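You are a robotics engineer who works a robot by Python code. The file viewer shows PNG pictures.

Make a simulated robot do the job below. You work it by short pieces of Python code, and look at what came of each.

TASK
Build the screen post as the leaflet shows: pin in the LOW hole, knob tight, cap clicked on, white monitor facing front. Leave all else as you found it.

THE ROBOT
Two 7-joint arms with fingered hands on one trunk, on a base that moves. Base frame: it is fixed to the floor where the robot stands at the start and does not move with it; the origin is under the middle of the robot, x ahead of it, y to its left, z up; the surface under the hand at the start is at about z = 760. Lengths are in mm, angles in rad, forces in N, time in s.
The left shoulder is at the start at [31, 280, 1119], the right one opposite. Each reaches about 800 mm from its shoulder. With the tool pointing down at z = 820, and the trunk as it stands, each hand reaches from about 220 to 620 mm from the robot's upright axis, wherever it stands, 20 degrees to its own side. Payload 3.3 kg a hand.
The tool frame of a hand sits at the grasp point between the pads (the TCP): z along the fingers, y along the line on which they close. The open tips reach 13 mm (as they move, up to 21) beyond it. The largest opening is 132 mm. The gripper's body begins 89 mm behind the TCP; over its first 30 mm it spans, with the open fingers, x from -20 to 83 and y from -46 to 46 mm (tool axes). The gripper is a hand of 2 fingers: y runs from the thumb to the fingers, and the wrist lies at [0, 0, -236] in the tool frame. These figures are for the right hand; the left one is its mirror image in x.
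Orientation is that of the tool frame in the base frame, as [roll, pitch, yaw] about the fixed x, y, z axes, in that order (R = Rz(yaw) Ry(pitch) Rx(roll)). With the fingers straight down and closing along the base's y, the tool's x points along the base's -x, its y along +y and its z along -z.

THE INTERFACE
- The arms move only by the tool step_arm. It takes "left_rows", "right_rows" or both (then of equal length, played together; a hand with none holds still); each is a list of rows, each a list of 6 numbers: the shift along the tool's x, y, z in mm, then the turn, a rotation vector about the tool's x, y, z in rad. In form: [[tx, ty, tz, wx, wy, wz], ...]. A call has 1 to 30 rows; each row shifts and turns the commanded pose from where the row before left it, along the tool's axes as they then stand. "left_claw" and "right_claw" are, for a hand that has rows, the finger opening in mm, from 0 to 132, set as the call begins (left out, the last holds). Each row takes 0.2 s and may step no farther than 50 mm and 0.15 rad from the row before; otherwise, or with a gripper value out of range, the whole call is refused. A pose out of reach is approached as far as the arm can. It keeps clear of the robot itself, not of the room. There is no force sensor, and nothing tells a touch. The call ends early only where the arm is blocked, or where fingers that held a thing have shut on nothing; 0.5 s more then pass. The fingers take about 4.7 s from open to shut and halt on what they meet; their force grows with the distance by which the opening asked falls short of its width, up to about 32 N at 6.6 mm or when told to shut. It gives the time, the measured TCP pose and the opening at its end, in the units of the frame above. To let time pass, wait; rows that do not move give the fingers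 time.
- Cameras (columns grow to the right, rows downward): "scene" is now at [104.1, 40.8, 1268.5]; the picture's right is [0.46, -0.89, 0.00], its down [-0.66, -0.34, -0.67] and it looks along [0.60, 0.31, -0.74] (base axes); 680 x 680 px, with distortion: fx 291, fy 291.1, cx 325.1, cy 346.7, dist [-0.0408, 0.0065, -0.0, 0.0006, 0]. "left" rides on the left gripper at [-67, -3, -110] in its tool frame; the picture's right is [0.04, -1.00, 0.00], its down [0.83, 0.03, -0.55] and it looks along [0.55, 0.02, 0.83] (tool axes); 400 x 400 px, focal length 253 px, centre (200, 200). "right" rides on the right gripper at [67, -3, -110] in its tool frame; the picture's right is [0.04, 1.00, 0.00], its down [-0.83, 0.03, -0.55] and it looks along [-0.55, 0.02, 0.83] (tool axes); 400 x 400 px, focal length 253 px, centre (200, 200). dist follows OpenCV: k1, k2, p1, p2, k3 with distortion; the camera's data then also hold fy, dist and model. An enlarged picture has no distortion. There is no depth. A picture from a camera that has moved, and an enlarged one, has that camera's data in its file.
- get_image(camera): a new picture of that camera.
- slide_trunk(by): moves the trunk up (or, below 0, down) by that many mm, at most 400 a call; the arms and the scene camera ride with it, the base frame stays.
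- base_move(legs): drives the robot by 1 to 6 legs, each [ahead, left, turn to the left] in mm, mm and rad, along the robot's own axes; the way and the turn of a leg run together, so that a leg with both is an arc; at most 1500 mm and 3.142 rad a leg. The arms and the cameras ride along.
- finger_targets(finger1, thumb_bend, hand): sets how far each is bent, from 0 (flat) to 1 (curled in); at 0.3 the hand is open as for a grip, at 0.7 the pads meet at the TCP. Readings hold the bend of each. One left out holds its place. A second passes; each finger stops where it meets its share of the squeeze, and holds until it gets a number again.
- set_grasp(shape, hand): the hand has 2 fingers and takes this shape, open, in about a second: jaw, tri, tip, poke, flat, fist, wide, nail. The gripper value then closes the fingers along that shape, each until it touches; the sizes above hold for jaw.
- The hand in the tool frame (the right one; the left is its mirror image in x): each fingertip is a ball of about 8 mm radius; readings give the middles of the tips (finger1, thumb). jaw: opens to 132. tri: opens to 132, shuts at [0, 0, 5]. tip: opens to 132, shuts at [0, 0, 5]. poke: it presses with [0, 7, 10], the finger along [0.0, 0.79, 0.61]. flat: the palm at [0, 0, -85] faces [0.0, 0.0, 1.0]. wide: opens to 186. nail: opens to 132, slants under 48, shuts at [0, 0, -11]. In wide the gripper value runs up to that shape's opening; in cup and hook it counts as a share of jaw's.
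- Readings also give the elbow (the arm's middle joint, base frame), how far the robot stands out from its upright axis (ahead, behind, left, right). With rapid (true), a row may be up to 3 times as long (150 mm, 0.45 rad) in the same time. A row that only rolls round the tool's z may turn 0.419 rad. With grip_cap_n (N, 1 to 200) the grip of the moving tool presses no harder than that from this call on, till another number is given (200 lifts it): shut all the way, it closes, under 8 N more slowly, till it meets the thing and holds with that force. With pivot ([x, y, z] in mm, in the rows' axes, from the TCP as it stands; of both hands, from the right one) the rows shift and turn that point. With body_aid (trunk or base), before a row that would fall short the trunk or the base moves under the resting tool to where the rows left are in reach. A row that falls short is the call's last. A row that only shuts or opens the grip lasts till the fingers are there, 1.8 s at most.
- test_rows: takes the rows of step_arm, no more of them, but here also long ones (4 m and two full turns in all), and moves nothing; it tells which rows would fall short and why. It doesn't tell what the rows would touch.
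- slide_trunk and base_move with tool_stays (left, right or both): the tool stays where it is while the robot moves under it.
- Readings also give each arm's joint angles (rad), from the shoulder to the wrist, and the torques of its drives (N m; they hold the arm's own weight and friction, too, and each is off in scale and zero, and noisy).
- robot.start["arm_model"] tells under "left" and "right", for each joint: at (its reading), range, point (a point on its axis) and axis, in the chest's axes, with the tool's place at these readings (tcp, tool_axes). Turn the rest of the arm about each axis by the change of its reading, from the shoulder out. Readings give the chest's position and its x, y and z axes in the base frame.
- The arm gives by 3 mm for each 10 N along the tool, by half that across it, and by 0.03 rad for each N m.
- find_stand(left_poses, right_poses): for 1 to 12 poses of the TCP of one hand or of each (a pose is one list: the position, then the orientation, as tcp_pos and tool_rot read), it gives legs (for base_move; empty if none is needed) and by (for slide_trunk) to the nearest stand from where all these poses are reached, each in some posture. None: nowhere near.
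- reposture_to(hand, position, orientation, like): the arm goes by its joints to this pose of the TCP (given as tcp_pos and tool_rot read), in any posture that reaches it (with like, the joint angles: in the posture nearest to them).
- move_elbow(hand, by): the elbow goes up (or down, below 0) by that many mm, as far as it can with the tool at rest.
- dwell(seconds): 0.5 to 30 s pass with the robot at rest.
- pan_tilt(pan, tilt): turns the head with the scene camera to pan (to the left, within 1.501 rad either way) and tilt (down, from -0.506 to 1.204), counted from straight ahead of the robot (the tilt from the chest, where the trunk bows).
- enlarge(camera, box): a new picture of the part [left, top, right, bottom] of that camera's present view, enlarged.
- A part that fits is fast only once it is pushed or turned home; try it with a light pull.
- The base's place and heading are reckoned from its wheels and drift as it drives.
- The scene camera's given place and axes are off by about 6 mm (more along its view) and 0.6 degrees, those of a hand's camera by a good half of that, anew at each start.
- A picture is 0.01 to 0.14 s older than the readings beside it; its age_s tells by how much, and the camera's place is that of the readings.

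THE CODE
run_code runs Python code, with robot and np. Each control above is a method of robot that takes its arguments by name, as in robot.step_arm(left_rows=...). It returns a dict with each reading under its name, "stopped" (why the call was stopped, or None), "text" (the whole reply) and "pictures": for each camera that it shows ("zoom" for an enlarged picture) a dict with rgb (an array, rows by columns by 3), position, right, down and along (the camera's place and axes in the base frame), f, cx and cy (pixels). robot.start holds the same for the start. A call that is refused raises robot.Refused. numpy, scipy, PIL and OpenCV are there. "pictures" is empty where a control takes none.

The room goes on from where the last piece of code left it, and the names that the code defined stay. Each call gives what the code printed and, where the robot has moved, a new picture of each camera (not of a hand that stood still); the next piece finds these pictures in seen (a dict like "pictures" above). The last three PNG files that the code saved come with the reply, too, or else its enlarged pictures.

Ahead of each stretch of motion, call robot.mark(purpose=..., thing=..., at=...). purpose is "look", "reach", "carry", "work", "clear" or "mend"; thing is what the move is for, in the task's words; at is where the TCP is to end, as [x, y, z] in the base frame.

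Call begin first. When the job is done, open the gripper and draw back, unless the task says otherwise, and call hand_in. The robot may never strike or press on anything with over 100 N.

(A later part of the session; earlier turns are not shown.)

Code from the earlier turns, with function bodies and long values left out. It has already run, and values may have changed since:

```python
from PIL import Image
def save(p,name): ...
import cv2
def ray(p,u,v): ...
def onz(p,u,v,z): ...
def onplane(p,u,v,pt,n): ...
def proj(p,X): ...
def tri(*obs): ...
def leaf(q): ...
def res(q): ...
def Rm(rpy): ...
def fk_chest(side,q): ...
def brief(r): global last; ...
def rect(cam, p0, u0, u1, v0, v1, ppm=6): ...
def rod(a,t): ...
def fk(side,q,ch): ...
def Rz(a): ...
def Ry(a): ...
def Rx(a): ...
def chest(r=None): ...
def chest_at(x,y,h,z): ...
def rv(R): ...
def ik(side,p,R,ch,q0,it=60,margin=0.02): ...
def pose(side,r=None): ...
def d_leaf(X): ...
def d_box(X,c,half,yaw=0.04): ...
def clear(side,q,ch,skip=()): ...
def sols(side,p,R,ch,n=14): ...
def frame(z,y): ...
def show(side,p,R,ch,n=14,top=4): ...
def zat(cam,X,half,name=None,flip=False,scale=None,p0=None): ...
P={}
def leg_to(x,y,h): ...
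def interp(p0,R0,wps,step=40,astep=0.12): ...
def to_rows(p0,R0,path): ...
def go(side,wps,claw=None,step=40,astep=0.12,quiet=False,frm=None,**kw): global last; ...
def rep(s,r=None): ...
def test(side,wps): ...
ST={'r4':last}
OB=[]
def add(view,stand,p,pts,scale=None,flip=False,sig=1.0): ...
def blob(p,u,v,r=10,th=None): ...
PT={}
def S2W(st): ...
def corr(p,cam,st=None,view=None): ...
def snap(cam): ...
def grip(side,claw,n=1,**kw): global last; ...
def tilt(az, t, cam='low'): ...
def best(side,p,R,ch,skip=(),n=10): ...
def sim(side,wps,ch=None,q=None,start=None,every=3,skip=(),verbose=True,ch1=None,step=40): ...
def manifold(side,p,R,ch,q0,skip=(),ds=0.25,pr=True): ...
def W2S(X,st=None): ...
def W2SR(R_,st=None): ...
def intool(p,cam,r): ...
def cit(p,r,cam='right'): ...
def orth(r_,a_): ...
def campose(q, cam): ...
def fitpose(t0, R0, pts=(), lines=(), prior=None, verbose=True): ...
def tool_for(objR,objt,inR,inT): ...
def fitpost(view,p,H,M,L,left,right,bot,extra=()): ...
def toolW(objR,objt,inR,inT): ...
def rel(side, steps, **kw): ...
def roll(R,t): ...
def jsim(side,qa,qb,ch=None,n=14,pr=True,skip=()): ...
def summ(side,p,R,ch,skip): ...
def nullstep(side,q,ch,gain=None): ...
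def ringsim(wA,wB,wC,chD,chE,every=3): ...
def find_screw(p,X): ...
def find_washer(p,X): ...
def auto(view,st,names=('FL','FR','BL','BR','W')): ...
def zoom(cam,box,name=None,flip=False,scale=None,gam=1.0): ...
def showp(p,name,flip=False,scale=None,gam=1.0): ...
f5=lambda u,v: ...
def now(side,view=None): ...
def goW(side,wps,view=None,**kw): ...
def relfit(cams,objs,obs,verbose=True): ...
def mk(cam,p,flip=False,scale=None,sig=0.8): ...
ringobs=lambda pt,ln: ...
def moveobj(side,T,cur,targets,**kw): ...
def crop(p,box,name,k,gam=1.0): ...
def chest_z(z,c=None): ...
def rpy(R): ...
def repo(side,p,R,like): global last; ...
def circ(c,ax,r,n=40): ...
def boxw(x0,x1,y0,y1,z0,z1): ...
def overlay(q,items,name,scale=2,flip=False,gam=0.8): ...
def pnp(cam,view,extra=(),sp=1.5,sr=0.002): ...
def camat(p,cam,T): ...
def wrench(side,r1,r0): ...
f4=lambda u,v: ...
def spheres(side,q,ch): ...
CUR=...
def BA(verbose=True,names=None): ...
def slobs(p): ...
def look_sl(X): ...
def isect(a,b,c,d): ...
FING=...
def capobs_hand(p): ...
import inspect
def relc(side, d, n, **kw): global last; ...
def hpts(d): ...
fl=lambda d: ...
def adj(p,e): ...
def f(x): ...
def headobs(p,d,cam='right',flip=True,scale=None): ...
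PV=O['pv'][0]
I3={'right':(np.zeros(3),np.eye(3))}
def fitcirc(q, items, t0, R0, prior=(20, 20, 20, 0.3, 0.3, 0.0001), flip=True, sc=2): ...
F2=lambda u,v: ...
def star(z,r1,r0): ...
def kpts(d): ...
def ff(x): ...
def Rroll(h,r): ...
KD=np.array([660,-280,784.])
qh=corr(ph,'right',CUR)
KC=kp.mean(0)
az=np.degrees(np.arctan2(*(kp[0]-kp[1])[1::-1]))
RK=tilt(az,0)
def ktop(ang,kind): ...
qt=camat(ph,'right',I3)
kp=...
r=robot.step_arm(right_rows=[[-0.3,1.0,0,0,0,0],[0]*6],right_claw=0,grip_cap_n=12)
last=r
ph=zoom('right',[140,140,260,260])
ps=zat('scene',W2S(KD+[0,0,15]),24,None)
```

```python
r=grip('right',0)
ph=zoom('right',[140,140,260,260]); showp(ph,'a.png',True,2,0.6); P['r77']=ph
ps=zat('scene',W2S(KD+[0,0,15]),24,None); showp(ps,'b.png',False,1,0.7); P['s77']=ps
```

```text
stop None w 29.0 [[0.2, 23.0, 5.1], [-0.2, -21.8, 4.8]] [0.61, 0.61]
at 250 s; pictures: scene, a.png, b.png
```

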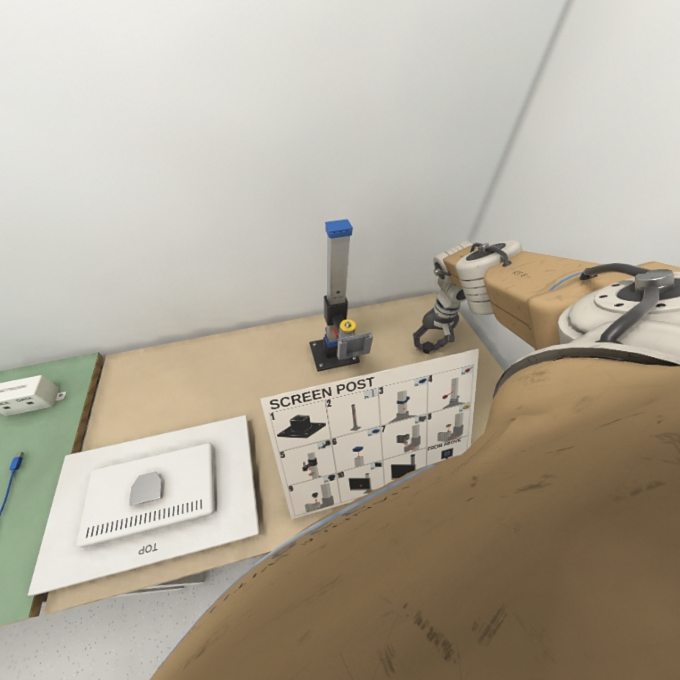

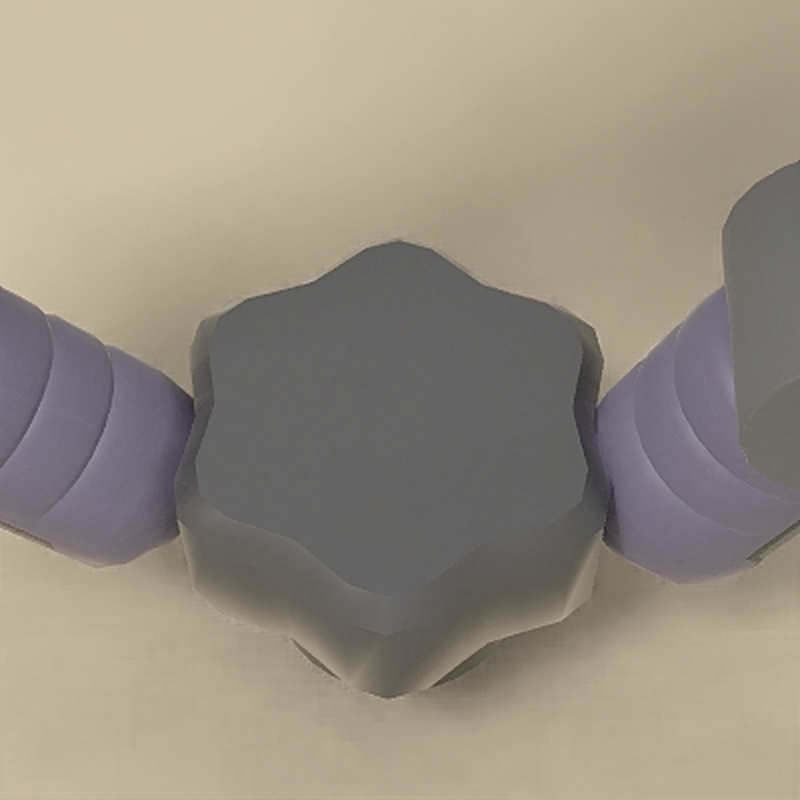

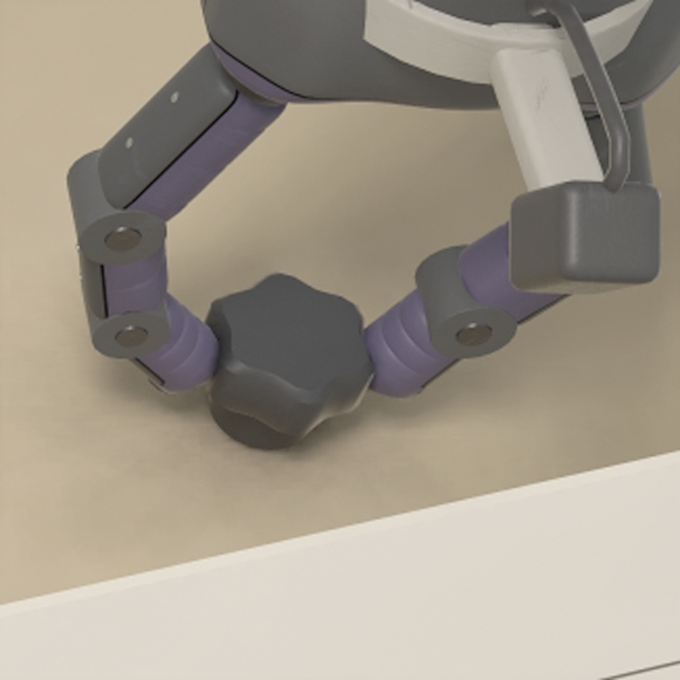

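```python
robot.mark(purpose='carry',thing='knob',at=W2S(PV+[0,0,20]).round().tolist())
FING[0]=30; RP=Ry(-0.018)
wps=[(KC+[0,0,14],RK,6),(KC+[-3,2,110],tilt(0,0),25),(np.array([635,-125,1042.]),tilt(75,0),30),(PV+[-3,-35,45],RP@tilt(115,0),20),(PV+[-0.5,0,36],RP@tilt(120,0),8)]
q,ok,w=sim('right',wps,skip=('table','head','slider'),every=6)
r=goW('right',wps)
ph=zoom('right',[120,110,280,270]); showp(ph,'a.png',True,2,0.6); P['r78']=ph
ps=zat('scene',W2S(PV+[0,0,15]),26,None); showp(ps,'b.png',False,1,0.7); P['s78']=ps
```

```text
0 [ 670. -278.  791.] True [ 0.91  0.86 -1.56  0.29 -0.98  0.33  0.26] elb [ 504. -192. 1189.] (102, 'strut', 'cam')
6 [ 666. -275.  897.] True [ 0.87  1.24 -1.04  0.96 -1.33 -0.09  0.11] elb [ 473. -280. 1254.] (100, 'leaf', 'cam')
12 [ 649. -193.  976.] True [ 1.42  1.33 -1.52  1.49 -1.46 -0.03 -0.09] elb [ 475. -289. 1305.] (107, 'leaf', 'cam')
18 [ 634. -110. 1042.] True [ 2.07  1.15 -2.15  1.78 -1.42  0.16 -0.38] elb [ 496. -257. 1373.] (86, 'post', 'hand')
24 [ 630.  -30. 1040.] True [ 2.11  0.9  -2.29  1.84 -1.21  0.22 -0.7 ] elb [ 522. -197. 1405.] (35, 'post', 'fing')
28 [ 632.   -2. 1033.] True [ 2.06  0.81 -2.27  1.8  -1.17  0.23 -0.71] elb [ 532. -171. 1405.] (34, 'post', 'fing')
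worst (34, 'post', 'fing') n 29
right t 256.7 [ 629.7   -3.1 1033.9] err [-2.3 -0.7  0.7] [-0.001  0.006  0.006] w 29.5 elb [533.1, -176.9, 1392.3] 
   q [2.007, 0.85, -2.152, 1.805, -1.262, 0.201, -0.738] tq [11.22, -3.3, 5.66, -1.85, -0.02, -0.01, -0.12] chest z 1320.2 (11, 'head', 'fing')
at 257 s; pictures: scene, right, a.png, b.png
```

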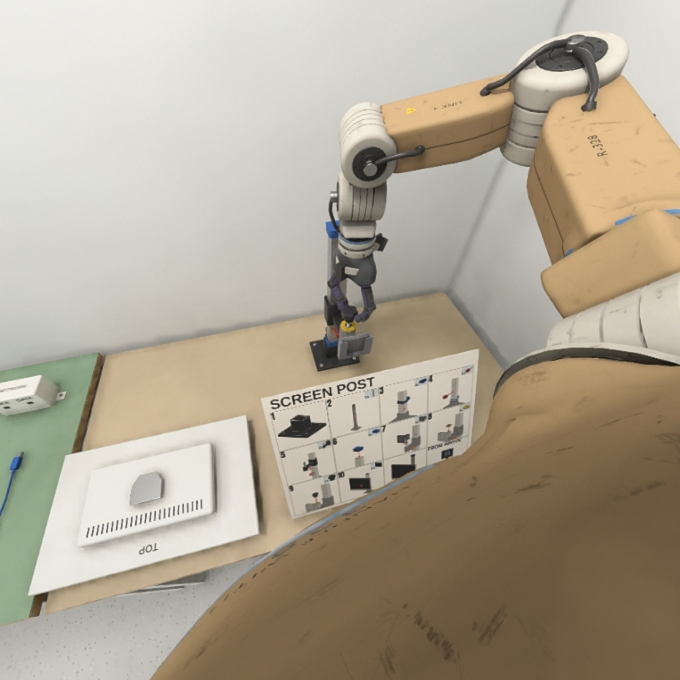

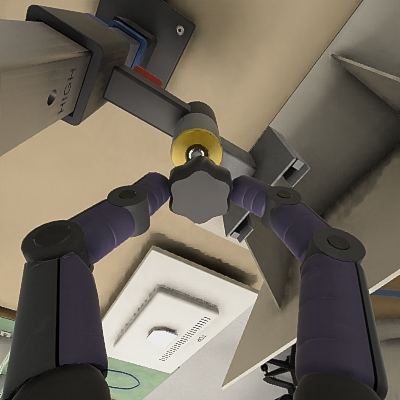

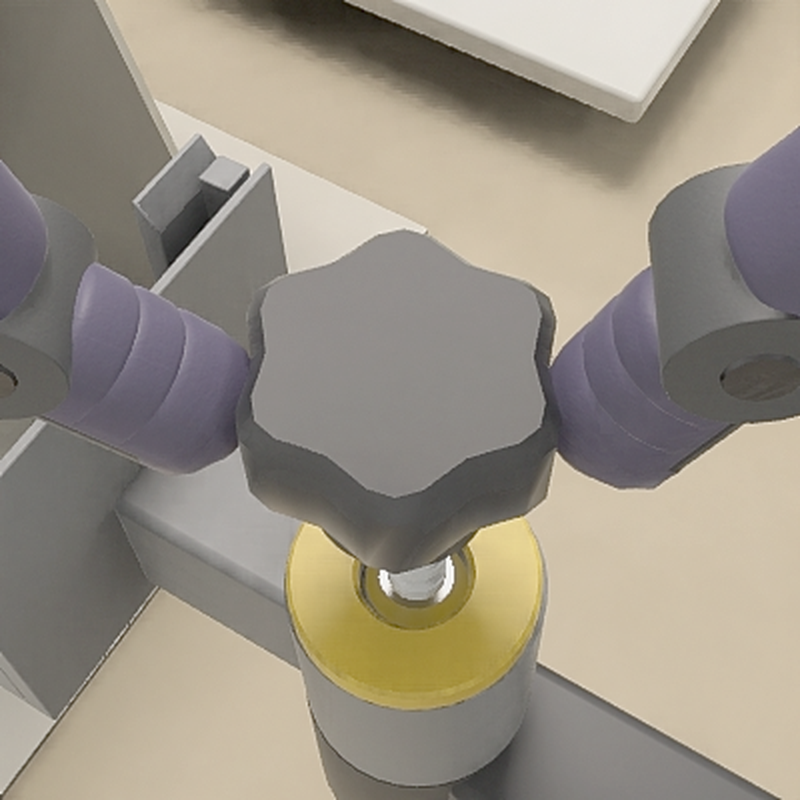

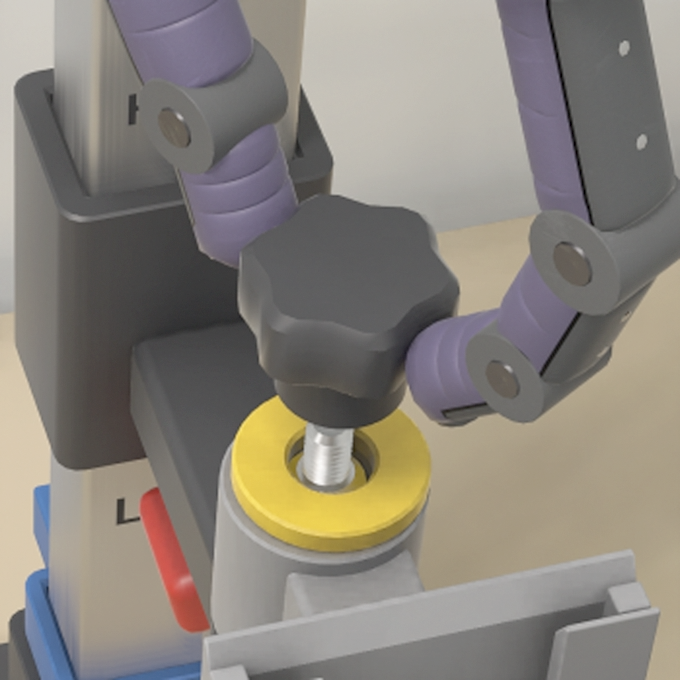

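```python
crop(ps,[200,180,500,580],'a.png',3,0.55)
im=np.ascontiguousarray(ph['rgb'][::-1,::-1])[240:400,125:285]; Image.fromarray((255*(im/255.)**0.8).astype(np.uint8)).resize((960,960),Image.BICUBIC).save('b.png')
pm=zat('right',W2S([420,470,790]),80,'c.png',True); P['r78_mon']=pm
auto('r78',CUR,('FL','FR','BL','BR'))
import os; os.remove('z.png')
```

```text
r78 found (mm off) {'FR': array([ 0.1, -0.6])}
at 257 s; pictures: a.png, b.png, c.png
```

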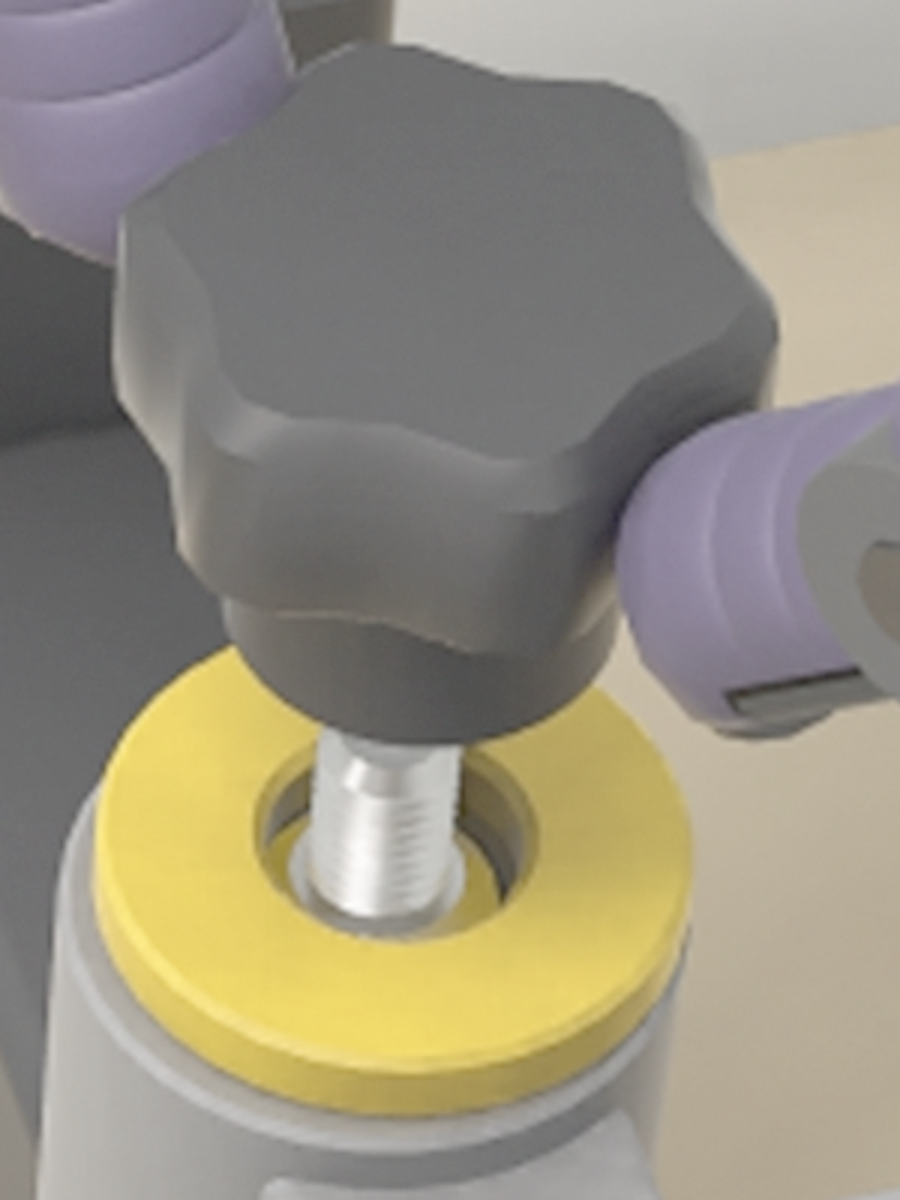

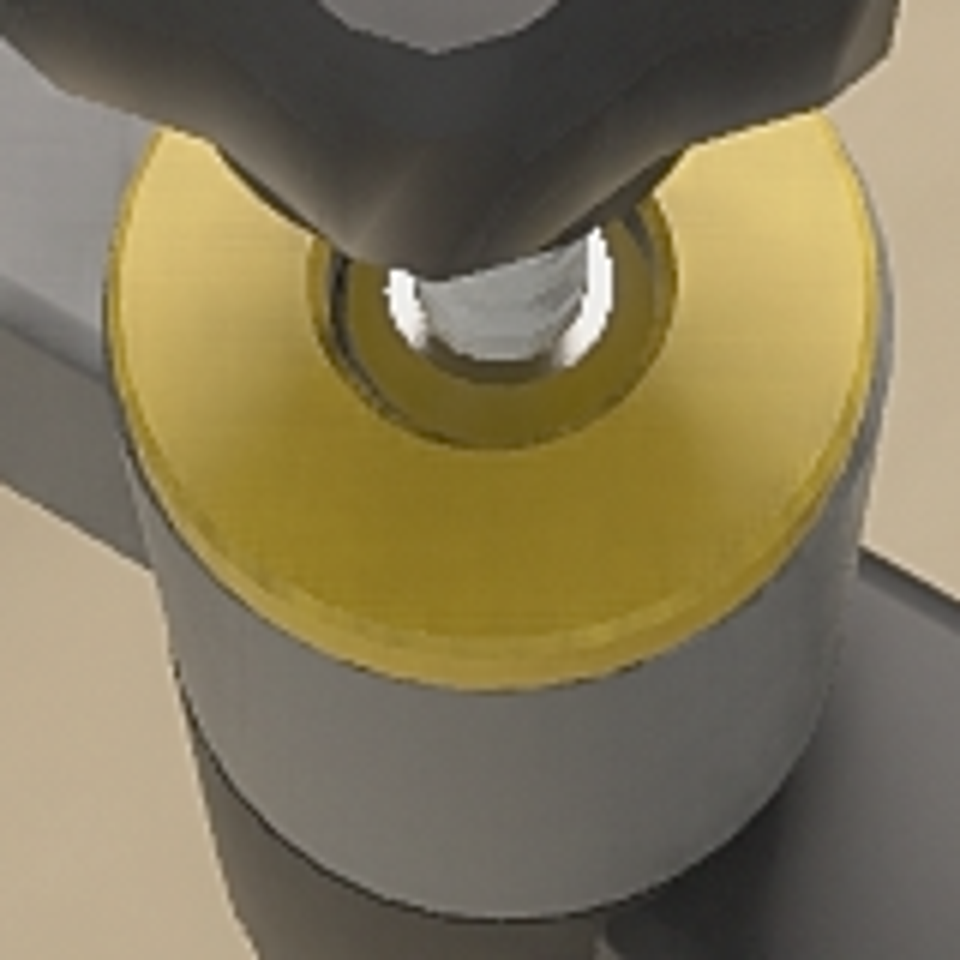

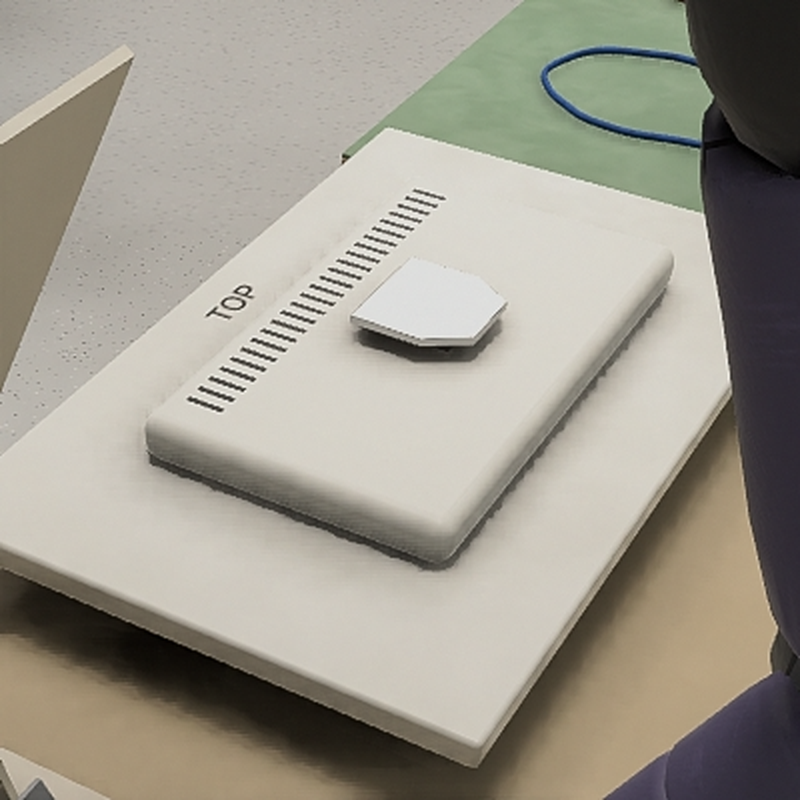

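```python
src=inspect.getsource(relfit).replace("            r+=e\n","""            elif kind=='c':
                pp=np.array((u,v)); j=np.linalg.norm(uv[:-1]-pp,axis=1).argmin(); d=uv[j+1]-uv[j]; d/=np.linalg.norm(d); ee=pp-uv[j]; e=[(d[0]*ee[1]-d[1]*ee[0])/s]
            r+=e\n""")
exec(src,globals())
TH=np.linspace(0,2*np.pi,361)
def mkc(cam,p,cv,sig=0.8):
    q=corr(p,cam,CUR)
    def pt(ob,X,uv,s=sig): return [(cam,q,ob,'p',X,*cv(*uv),s)]
    def ln(ob,A,B,*uvs,s=sig): return [(cam,q,ob,'l',[A,B],*cv(*uv),s) for uv in uvs]
    def ci(ob,z,r,*uvs,s=sig): return [(cam,q,ob,'c',np.column_stack([r*np.cos(TH),r*np.sin(TH),z+0*TH]),*cv(*uv),s) for uv in uvs]
    return pt,ln,ci
pt,ln,ci=mkc('right',ph,F2); B6=lambda U,V:(2*(125+U/6),2*(240+V/6))
obs=[]
for a,k,uv in [(180,'l',(405,230)),(0,'l',(396,498)),(-90,'v',(265,354)),(90,'v',(534,361)),(-150,'v',(339,263)),(150,'v',(470,267)),(-30,'v',(330,456)),(30,'v',(466,458))]: obs+=pt('k',ktop(a,k),uv)
obs+=pt('k',[17.9,0,-12.9],B6(437,284))+ci('k',-27,10.8,B6(222,160),B6(300,232),B6(682,165),B6(640,207))
obs+=ci('pv',-10.3,4.7,B6(385,290),B6(613,280),B6(500,384))+ci('pv',-50.1,18,B6(505,921),B6(185,700),B6(260,820),B6(740,835))+ci('w',-0.5,17,B6(107,300),B6(878,290),B6(490,650))
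o=[x for x in OB if x[0]=='r78' and x[4]=='FR'][0]; obs+=mk('right',o[3],scale=1)[0]('st',PT['FR'],(o[5],o[6]))
pt,ln,ci=mkc('scene',ps,lambda U,V:(200+U/3,180+V/3))
for a,k,uv in [(0,'l',(385,46)),(-60,'l',(655,98)),(-120,'l',(753,298)),(180,'l',(525,460)),(120,'l',(238,392)),(60,'l',(160,195)),(-30,'v',(505,77)),(-90,'v',(690,200)),(-150,'v',(635,385)),(150,'v',(375,422)),(90,'v',(212,300))]: obs+=pt('k',ktop(a+60,k),uv,s=1.6)
obs+=ci('k',-27,10.8,(225,620),(300,712),(420,744),(540,721),(610,640))
obs+=ci('pv',-10.3,4.7,(289,872),(466,880),(378,937))+ci('pv',0,3.1,(385,773),(340,745))+ci('w',-0.5,17,(97,850),(692,850),(395,1072),(180,680),(620,708))
t,R=now('right')
O,T=relfit({'right':(1.2,.003),'scene':(1.2,.003)},{'k':(t+[0,0,2],Rz(np.radians(300)),[3,3,3,.1,.1,.1]),'pv':(PV,RP,[1,1,.7,.01,.01,1e-4]),'w':(PV+[0,0,-9.3],RP,[2,2,1,.01,.01,1e-4]),'st':(np.zeros(3),np.eye(3),None)},obs)
print('axis',O['k'][1][:,2],'bottom-pv',O['k'][0]+O['k'][1]@[0,0,-27]-O['pv'][0],'washer',O['w'][0]-O['pv'][0])
tt,RT=T['right']; print('in hand',RT.T@(O['k'][0]-tt),RT.T@O['k'][1][:,2], 'tool z',RT[:,2])
```

```text
big res [(6, ('right', 'k', 'p', [2.9, -0.7])), (24, ('scene', 'k', 'p', [-4.9, -0.4])), (26, ('scene', 'k', 'p', [-1.7, 2.2])), (27, ('scene', 'k', 'p', [2.5, 0.9])), (28, ('scene', 'k', 'p', [-0.1, 2.7])), (33, ('scene', 'k', 'p', [2.8, 1.7])), (34, ('scene', 'k', 'p', [-2.2, -0.6])), (40, ('scene', 'pv', 'c', [3.8])), (42, ('scene', 'pv', 'c', [3.2])), (43, ('scene', 'pv', 'c', [-4.8]))] rms 1.51
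 cam right [ 0.649  0.337  0.585  0.     0.002 -0.002]
 cam scene [ 0.188 -0.348 -1.055 -0.001 -0.003  0.001]
 obj k [ 630.29   -2.1  1037.8 ] rot [-0.008 -0.021 -1.039] sd [0.522 0.468 0.564 0.005 0.005 0.004]
 obj pv [632.79  -2.51 996.83] rot [ 0.012 -0.015 -0.   ] sd [0.48  0.447 0.575 0.005 0.006 0.   ]
 obj w [632.83  -2.99 989.07] rot [-0.001 -0.024  0.   ] sd [0.473 0.445 0.606 0.008 0.008 0.   ]
axis [-0.013  0.017  1.   ] bottom-pv [-2.141 -0.043 13.974] washer [ 0.038 -0.481 -7.759]
in hand [-0.453 -0.37  -3.172] [-0.016 -0.005 -1.   ] tool z [ 0.009 -0.001 -1.   ]
at 257 s; pictures: none, as the robot has not moved
```

```python
RP=Rx(0.003)@Ry(-0.02); PV=O['pv'][0].copy(); tt,RT=T['right']; KH=(RT.T@(O['k'][0]-tt),RT.T@O['k'][1]); ST['r78']=last
r=moveobj('right',T,O['k'],[(PV+RP@[0,0,27+7],RP@Rz(-1.039),3),(PV+RP@[0,0,27+1.5],RP@Rz(-1.039),2)]); ST['r79']=r
ph=zoom('right',[120,110,280,270]); showp(ph,'a.png',True,2,0.7); P['r79']=ph
ps=zat('scene',W2S(PV+[0,0,15]),26,None); crop(ps,[200,200,500,600],'b.png',3,0.55); P['s79']=ps
```

```text
right t 258.4 [ 632.2   -4.9 1022.4] move err [ 0.5 -1.3  1. ] [ 0.001 -0.004  0.   ] w 29.5 elb [533.1, -182.8, 1384.2] 
   q [1.977, 0.873, -2.154, 1.808, -1.225, 0.166, -0.75] tq [10.77, -2.86, 5.71, -1.67, 0.07, -0.04, -0.12] (-1, 'head', 'fing')
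at 258 s; pictures: scene, right, a.png, b.png
```

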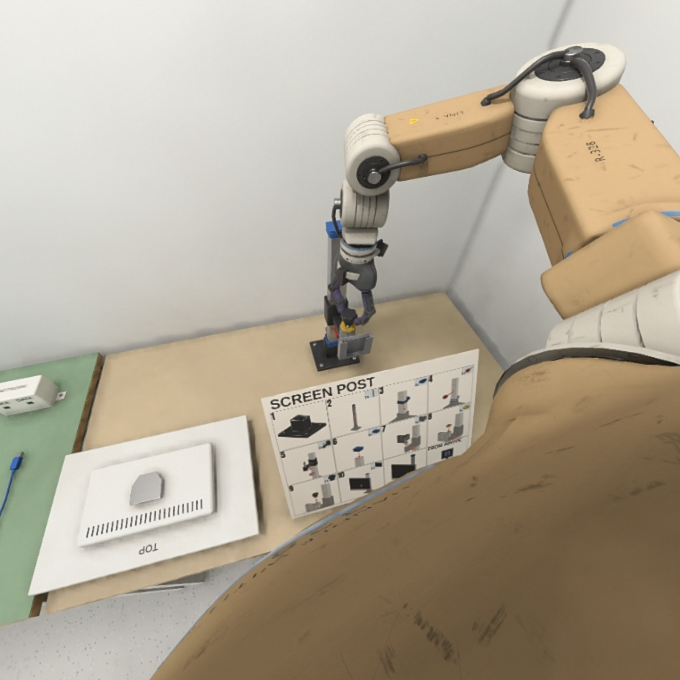

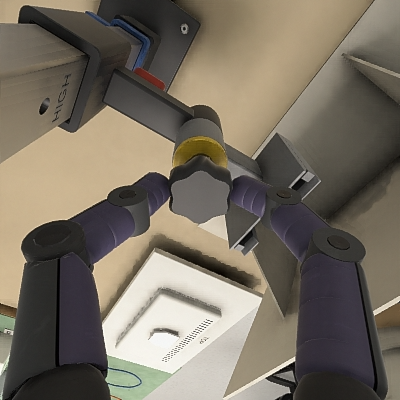

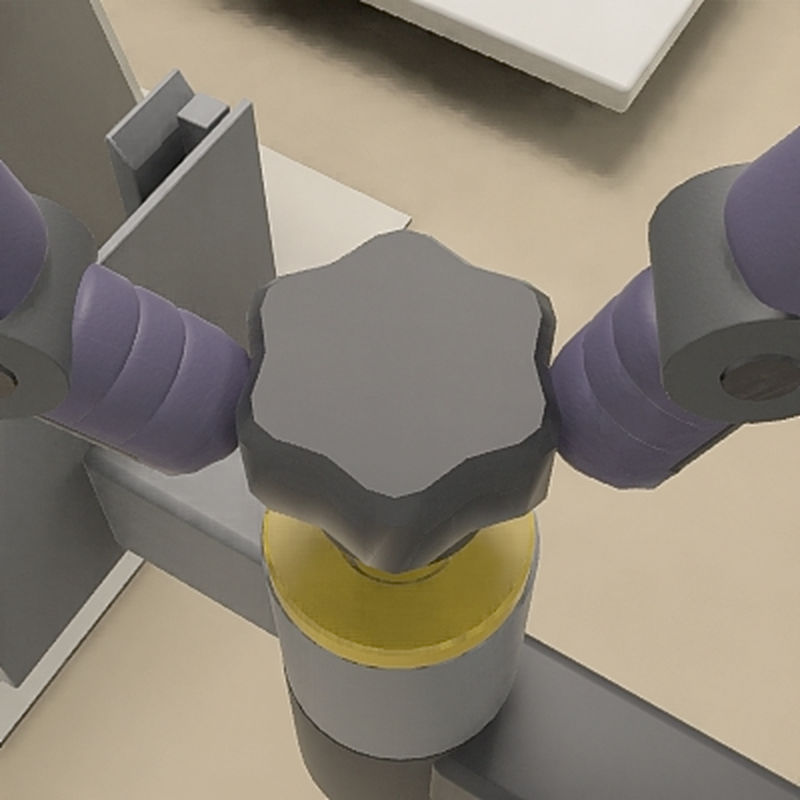

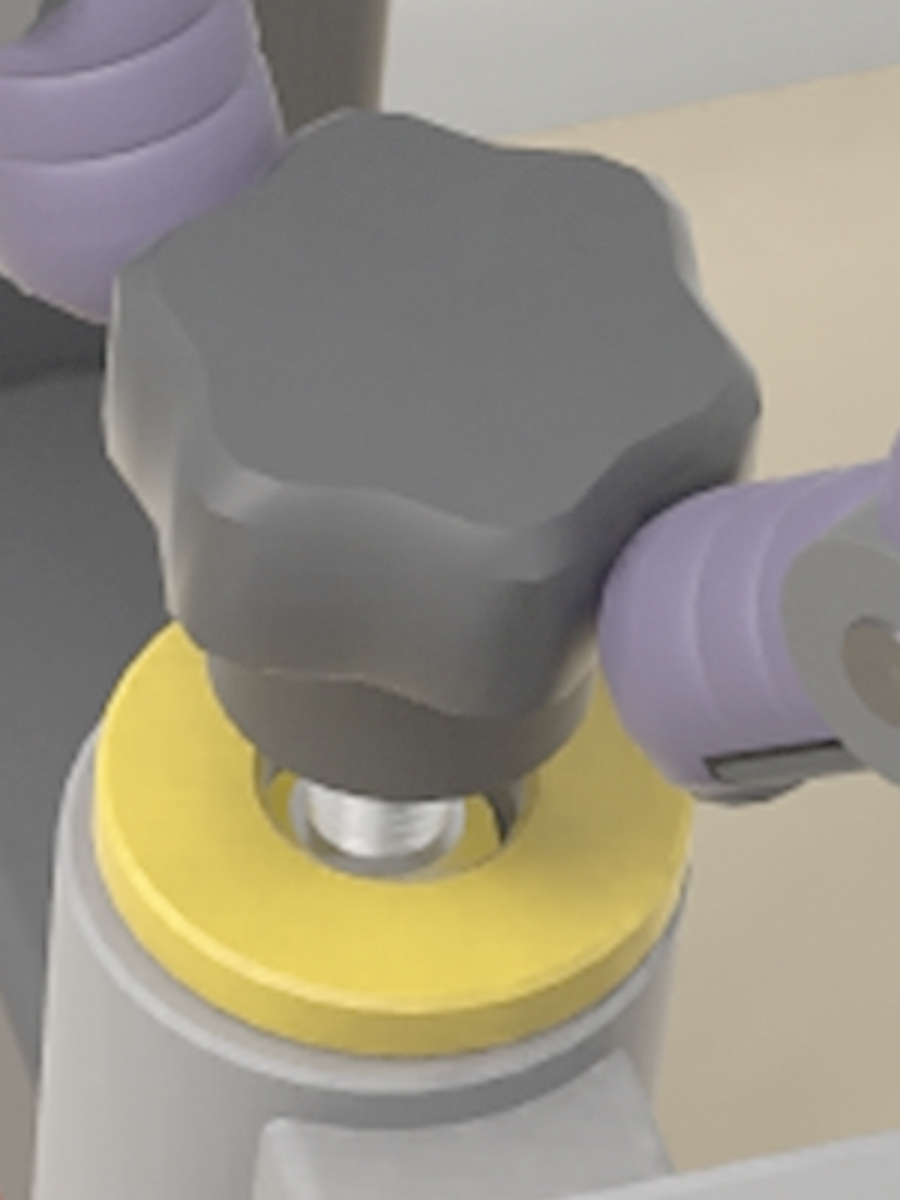

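```python
WREL=O['w'][0]-O['pv'][0]
def knobhand(ph):
    pt,ln,ci=mkc('right',ph,F2); obs=[]
    for a,k,uv in [(180,'l',(405,230)),(0,'l',(396,498)),(-90,'v',(265,354)),(90,'v',(534,361)),(-150,'v',(339,263)),(150,'v',(470,267)),(-30,'v',(330,456)),(30,'v',(466,458))]: obs+=pt('k',ktop(a,k),uv)
    return obs+pt('k',[17.9,0,-12.9],B6(437,284))+ci('k',-27,10.8,B6(222,160),B6(300,232),B6(682,165),B6(640,207))
obs=knobhand(ph); pt,ln,ci=mkc('right',ph,F2)
def shift(o,d): return [(a,b,c,k,np.array(g)+d,u,v,s) for a,b,c,k,g,u,v,s in o]
obs+=ci('pv',-50.1,18,(402,760),(290,690),(330,741),(470,740),(510,693))+shift(ci('pv',-0.5,17,(263,525),(534,525),(400,651)),WREL)+shift(ci('pv',-4.7,17,(400,668),(300,622),(490,630)),WREL)
pt,ln,ci=mkc('scene',ps,lambda U,V:(200+U/3,200+V/3))
for a,k,uv in [(0,'l',(375,111)),(-60,'l',(640,172)),(-120,'l',(738,372)),(180,'l',(515,531)),(120,'l',(230,457)),(60,'l',(152,258)),(-30,'v',(497,147)),(-90,'v',(678,272)),(-150,'v',(622,455)),(150,'v',(365,490)),(90,'v',(203,365))]: obs+=pt('k',ktop(a+60,k),uv,s=2.2)
obs+=ci('k',-27,10.8,(210,675),(280,768),(400,801),(520,778),(585,715))
obs+=ci('pv',-10.3,4.9,(289,812),(465,820),(378,877))+shift(ci('pv',-0.5,17,(96,790),(690,810),(395,1012),(150,645)),WREL)
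t,R=now('right')
O,T=relfit({'right':(1.2,.003),'scene':(1.2,.003)},{'k':(t+R@KH[0],R@KH[1],[3,3,3,.01,.01,.01]),'pv':(PV,RP,[.5,.5,.5,.005,.005,1e-4])},obs)
print('axis',O['k'][1][:,2],'bottom-pv',O['k'][0]+O['k'][1]@[0,0,-27]-O['pv'][0])
```

```text
big res [(6, ('right', 'k', 'p', [2.8, -0.4])), (24, ('scene', 'k', 'p', [-3.3, 0.4])), (28, ('scene', 'k', 'p', [0.3, 2.3])), (33, ('scene', 'k', 'p', [2.3, 1.4])), (43, ('scene', 'pv', 'c', [-2.1]))] rms 1.11
 cam right [ 0.465  0.856  0.327  0.001  0.003 -0.002]
 cam scene [ 0.376 -0.425 -0.851 -0.001 -0.002  0.001]
 obj k [ 632.4    -3.25 1026.02] rot [ 0.013 -0.021 -1.038] sd [0.472 0.465 0.467 0.004 0.005 0.004]
 obj pv [632.64  -2.61 996.9 ] rot [ 0.004 -0.021 -0.   ] sd [0.461 0.459 0.457 0.004 0.004 0.   ]
axis [-0.024 -0.001  1.   ] bottom-pv [ 0.41  -0.619  2.131]
at 258 s; pictures: none, as the robot has not moved
```

```python
K79=O['k']; T79=T['right']
def trackz(ps,ref,box_k=(250,240,440,420),box_s=(205,560,480,670)):
    # vertical pixel shift of the knob relative to the fixed head, against a reference picture
    out=[]
    for b in (box_k,box_s):
        a=cv2.cvtColor(ref['rgb'],cv2.COLOR_RGB2GRAY).astype(np.float32)[b[1]:b[3],b[0]:b[2]]; g=cv2.cvtColor(ps['rgb'],cv2.COLOR_RGB2GRAY).astype(np.float32)
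        m=cv2.matchTemplate(g,a,cv2.TM_CCOEFF_NORMED); _,v,_,l=cv2.minMaxLoc(m); out.append((l[0]-b[0],l[1]-b[1],round(v,2)))
    return out
p0=snap('scene'); u,v=proj(p0,W2S(PV+[0,0,15])); 
sc=ps['f']/291.; BOXK=None
u0,v0=round(u-26),round(v-26); BOXK=[u0,v0,u0+52,v0+52]; REF=zoom('scene',BOXK); print(REF['cx'],REF['cy'],ps['cx'],ps['cy']); qs=corr(REF,'scene',CUR); PXMM=proj(qs,PV+[0,0,26])-proj(qs,PV+[0,0,27]); print('px per mm down',PXMM)
r=relc('right',[-0.4,0.6,-1.5],1)
r=relc('right',RP@[0,0,-6],4); print(wrench('right',r,ST['r79']),now('right')[0])
ph=zoom('right',[120,110,280,270]); showp(ph,'a.png',True,2,0.7); P['r80']=ph
ps=zoom('scene',BOXK); crop(ps,[200,200,500,600],'b.png',3,0.55); P['s80']=ps; print(trackz(ps,REF))
```

```text
28.0 740.7 28.0 740.7
px per mm down [-0.392  4.345]
stop None [631.8, -1.3, 1020.2] w 29.5 [[0.2, 23.0, 5.1], [-0.1, -22.8, 5.2]]
stop None [632.5, 0.1, 1018.1] w 30.5 [[0.2, 23.0, 5.1], [0.1, -22.5, 3.8]]
[-0.9  0.6 -5.9] [ 631.974   -2.524 1016.426]
[(-7, 22, 0.96), (-1, 2, 0.99)]
at 260 s; pictures: scene, right, a.png, b.png
```

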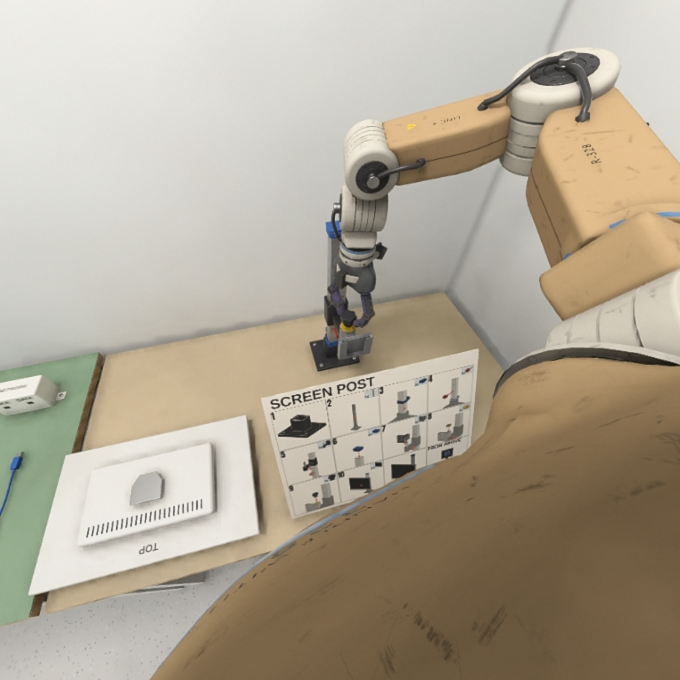

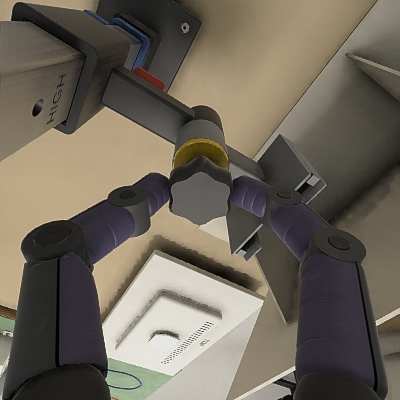

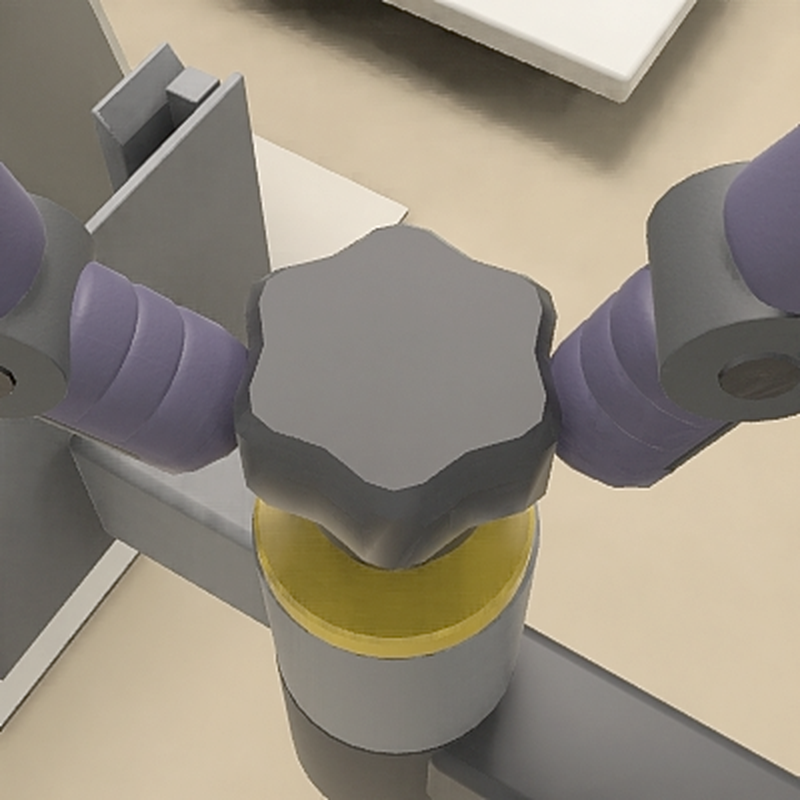

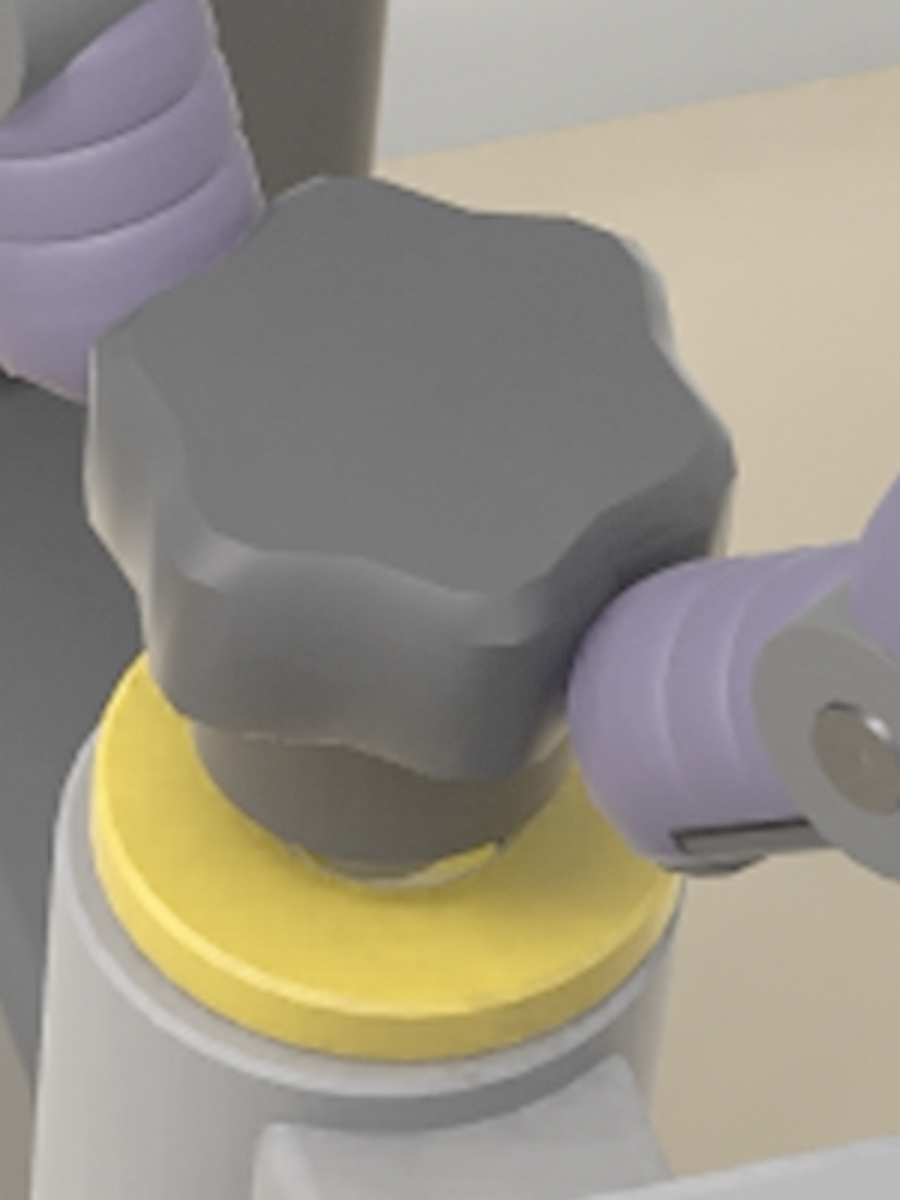

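```python
robot.mark(purpose='work',thing='knob',at=W2S(PV+[0,0,15]).round().tolist())
ST['r80']=r; AX=-KH[1][:,2]; PIV=(KH[0]+KH[1]@[0,0,-15]).round(2).tolist(); print(AX,PIV)
def turn(ang,dz,n,ax=(0,0,1),piv=None,**kw):
    global last
    ax=np.array(ax,float); row=[*map(float,ax*dz/n),*map(float,ax*ang/n)]
    if piv is not None: kw['pivot']=piv
    r=robot.step_arm(right_rows=[row]*n,**kw); last=r; t,R=now('right')
    print('stop',r['stopped'],'t',r['time'],t.round(1),'az',np.degrees(np.arctan2(-R[1,0],-R[0,0])).round(1),'z',R[:,2].round(3),'w',r['right_gripper_width'],'tq',r['right_joint torques'],'F',wrench('right',r,ST['r79'])); return r
r=turn(np.pi/2,0.5,11,AX,PIV)
ph=zoom('right',[100,60,300,260]); showp(ph,'a.png',True,2,0.7); P['r81']=ph
ps=zoom('scene',BOXK); showp(ps,'b.png',False,1,0.6); P['s81']=ps; print(trackz(ps,REF))
```

```text
[0.016 0.005 1.   ] [-0.21, -0.3, 11.83]
stop None t 263.0 [ 631.7   -2.  1016.3] az 30.3 z [ 0.04   0.003 -0.999] w 29.4 tq [9.91, -2.98, 5.72, -1.83, 0.61, -0.34, -0.06] F [ 1.7  1.5 -3.7]
[(-112, -159, 0.56), (-6, -1, 0.95)]
at 263 s; pictures: scene, right, a.png, b.png
```

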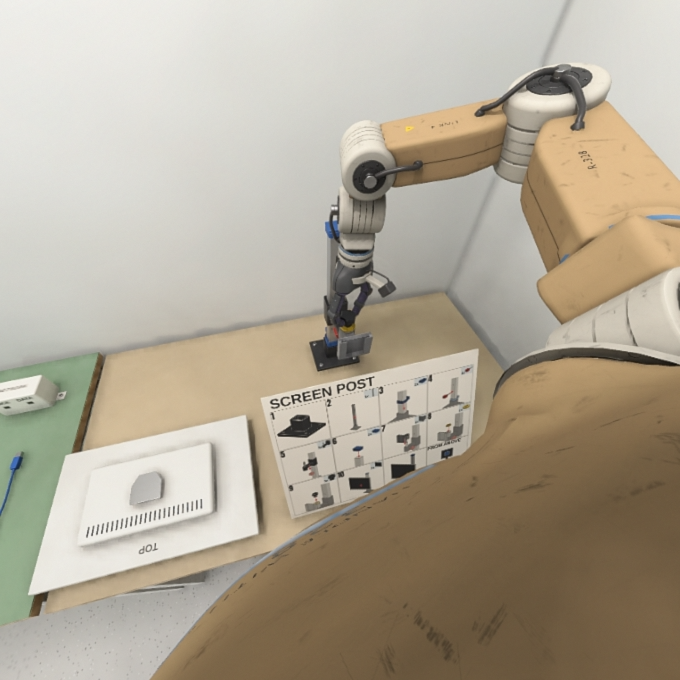

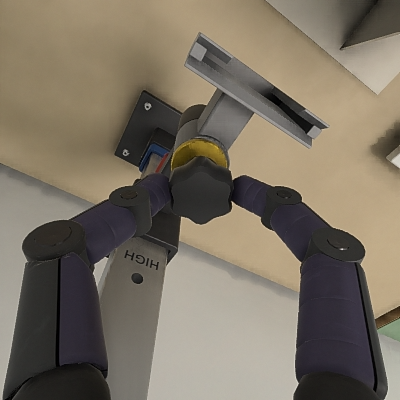

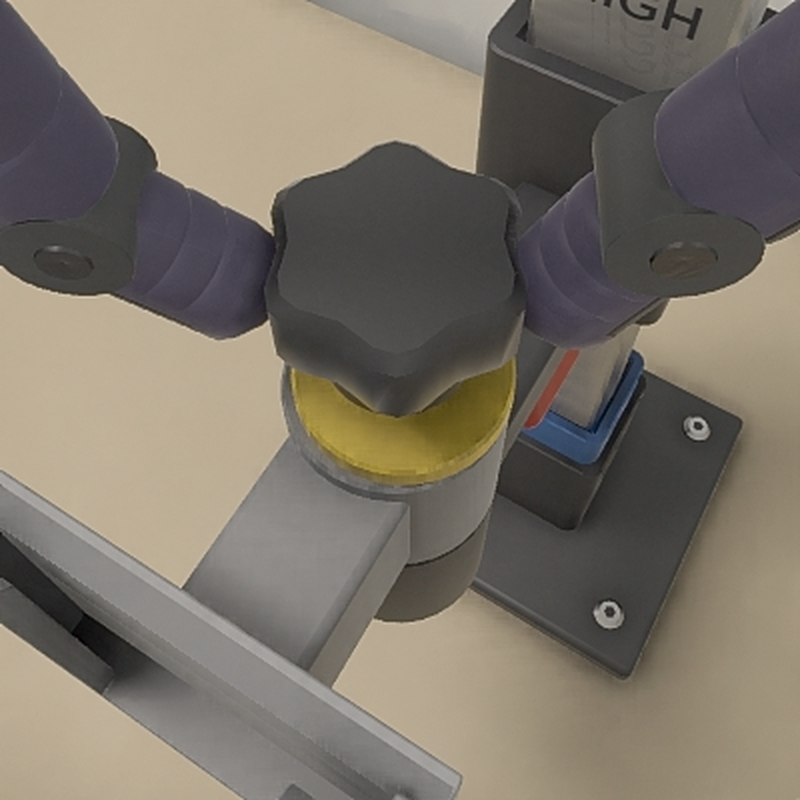

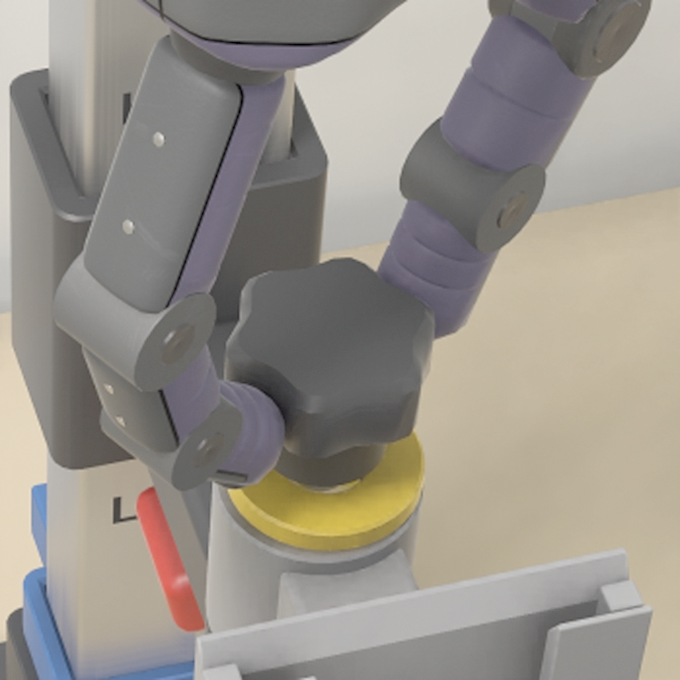

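```python
r=turn(np.pi/2,0.6,11,AX,PIV); ST['r82']=r
ph=zoom('right',[120,110,280,270]); showp(ph,'a.png',True,2,0.7); P['r82']=ph
ps=zoom('scene',BOXK); P['s82']=ps; print(trackz(ps,REF))
def pair(a,b,name,box=(190,220,470,600),k=2,gam=0.55):
    im=np.hstack([p['rgb'][box[1]:box[3],box[0]:box[2]] for p in (a,b)]); Image.fromarray((255*(im/255.)**gam).astype(np.uint8)).resize((im.shape[1]*k,im.shape[0]*k),Image.BICUBIC).save(name)
pair(P['s80'],ps,'b.png')
```

```text
stop None t 265.5 [ 630.2   -0.6 1015.4] az -59.6 z [ 0.031 -0.013 -0.999] w 29.4 tq [9.94, -3.02, 5.45, -1.89, 0.33, -0.3, -0.09] F [ 1.4  0.6 -3.1]
[(-13, 22, 0.88), (-3, 0, 0.98)]
at 265 s; pictures: scene, right, a.png, b.png
```

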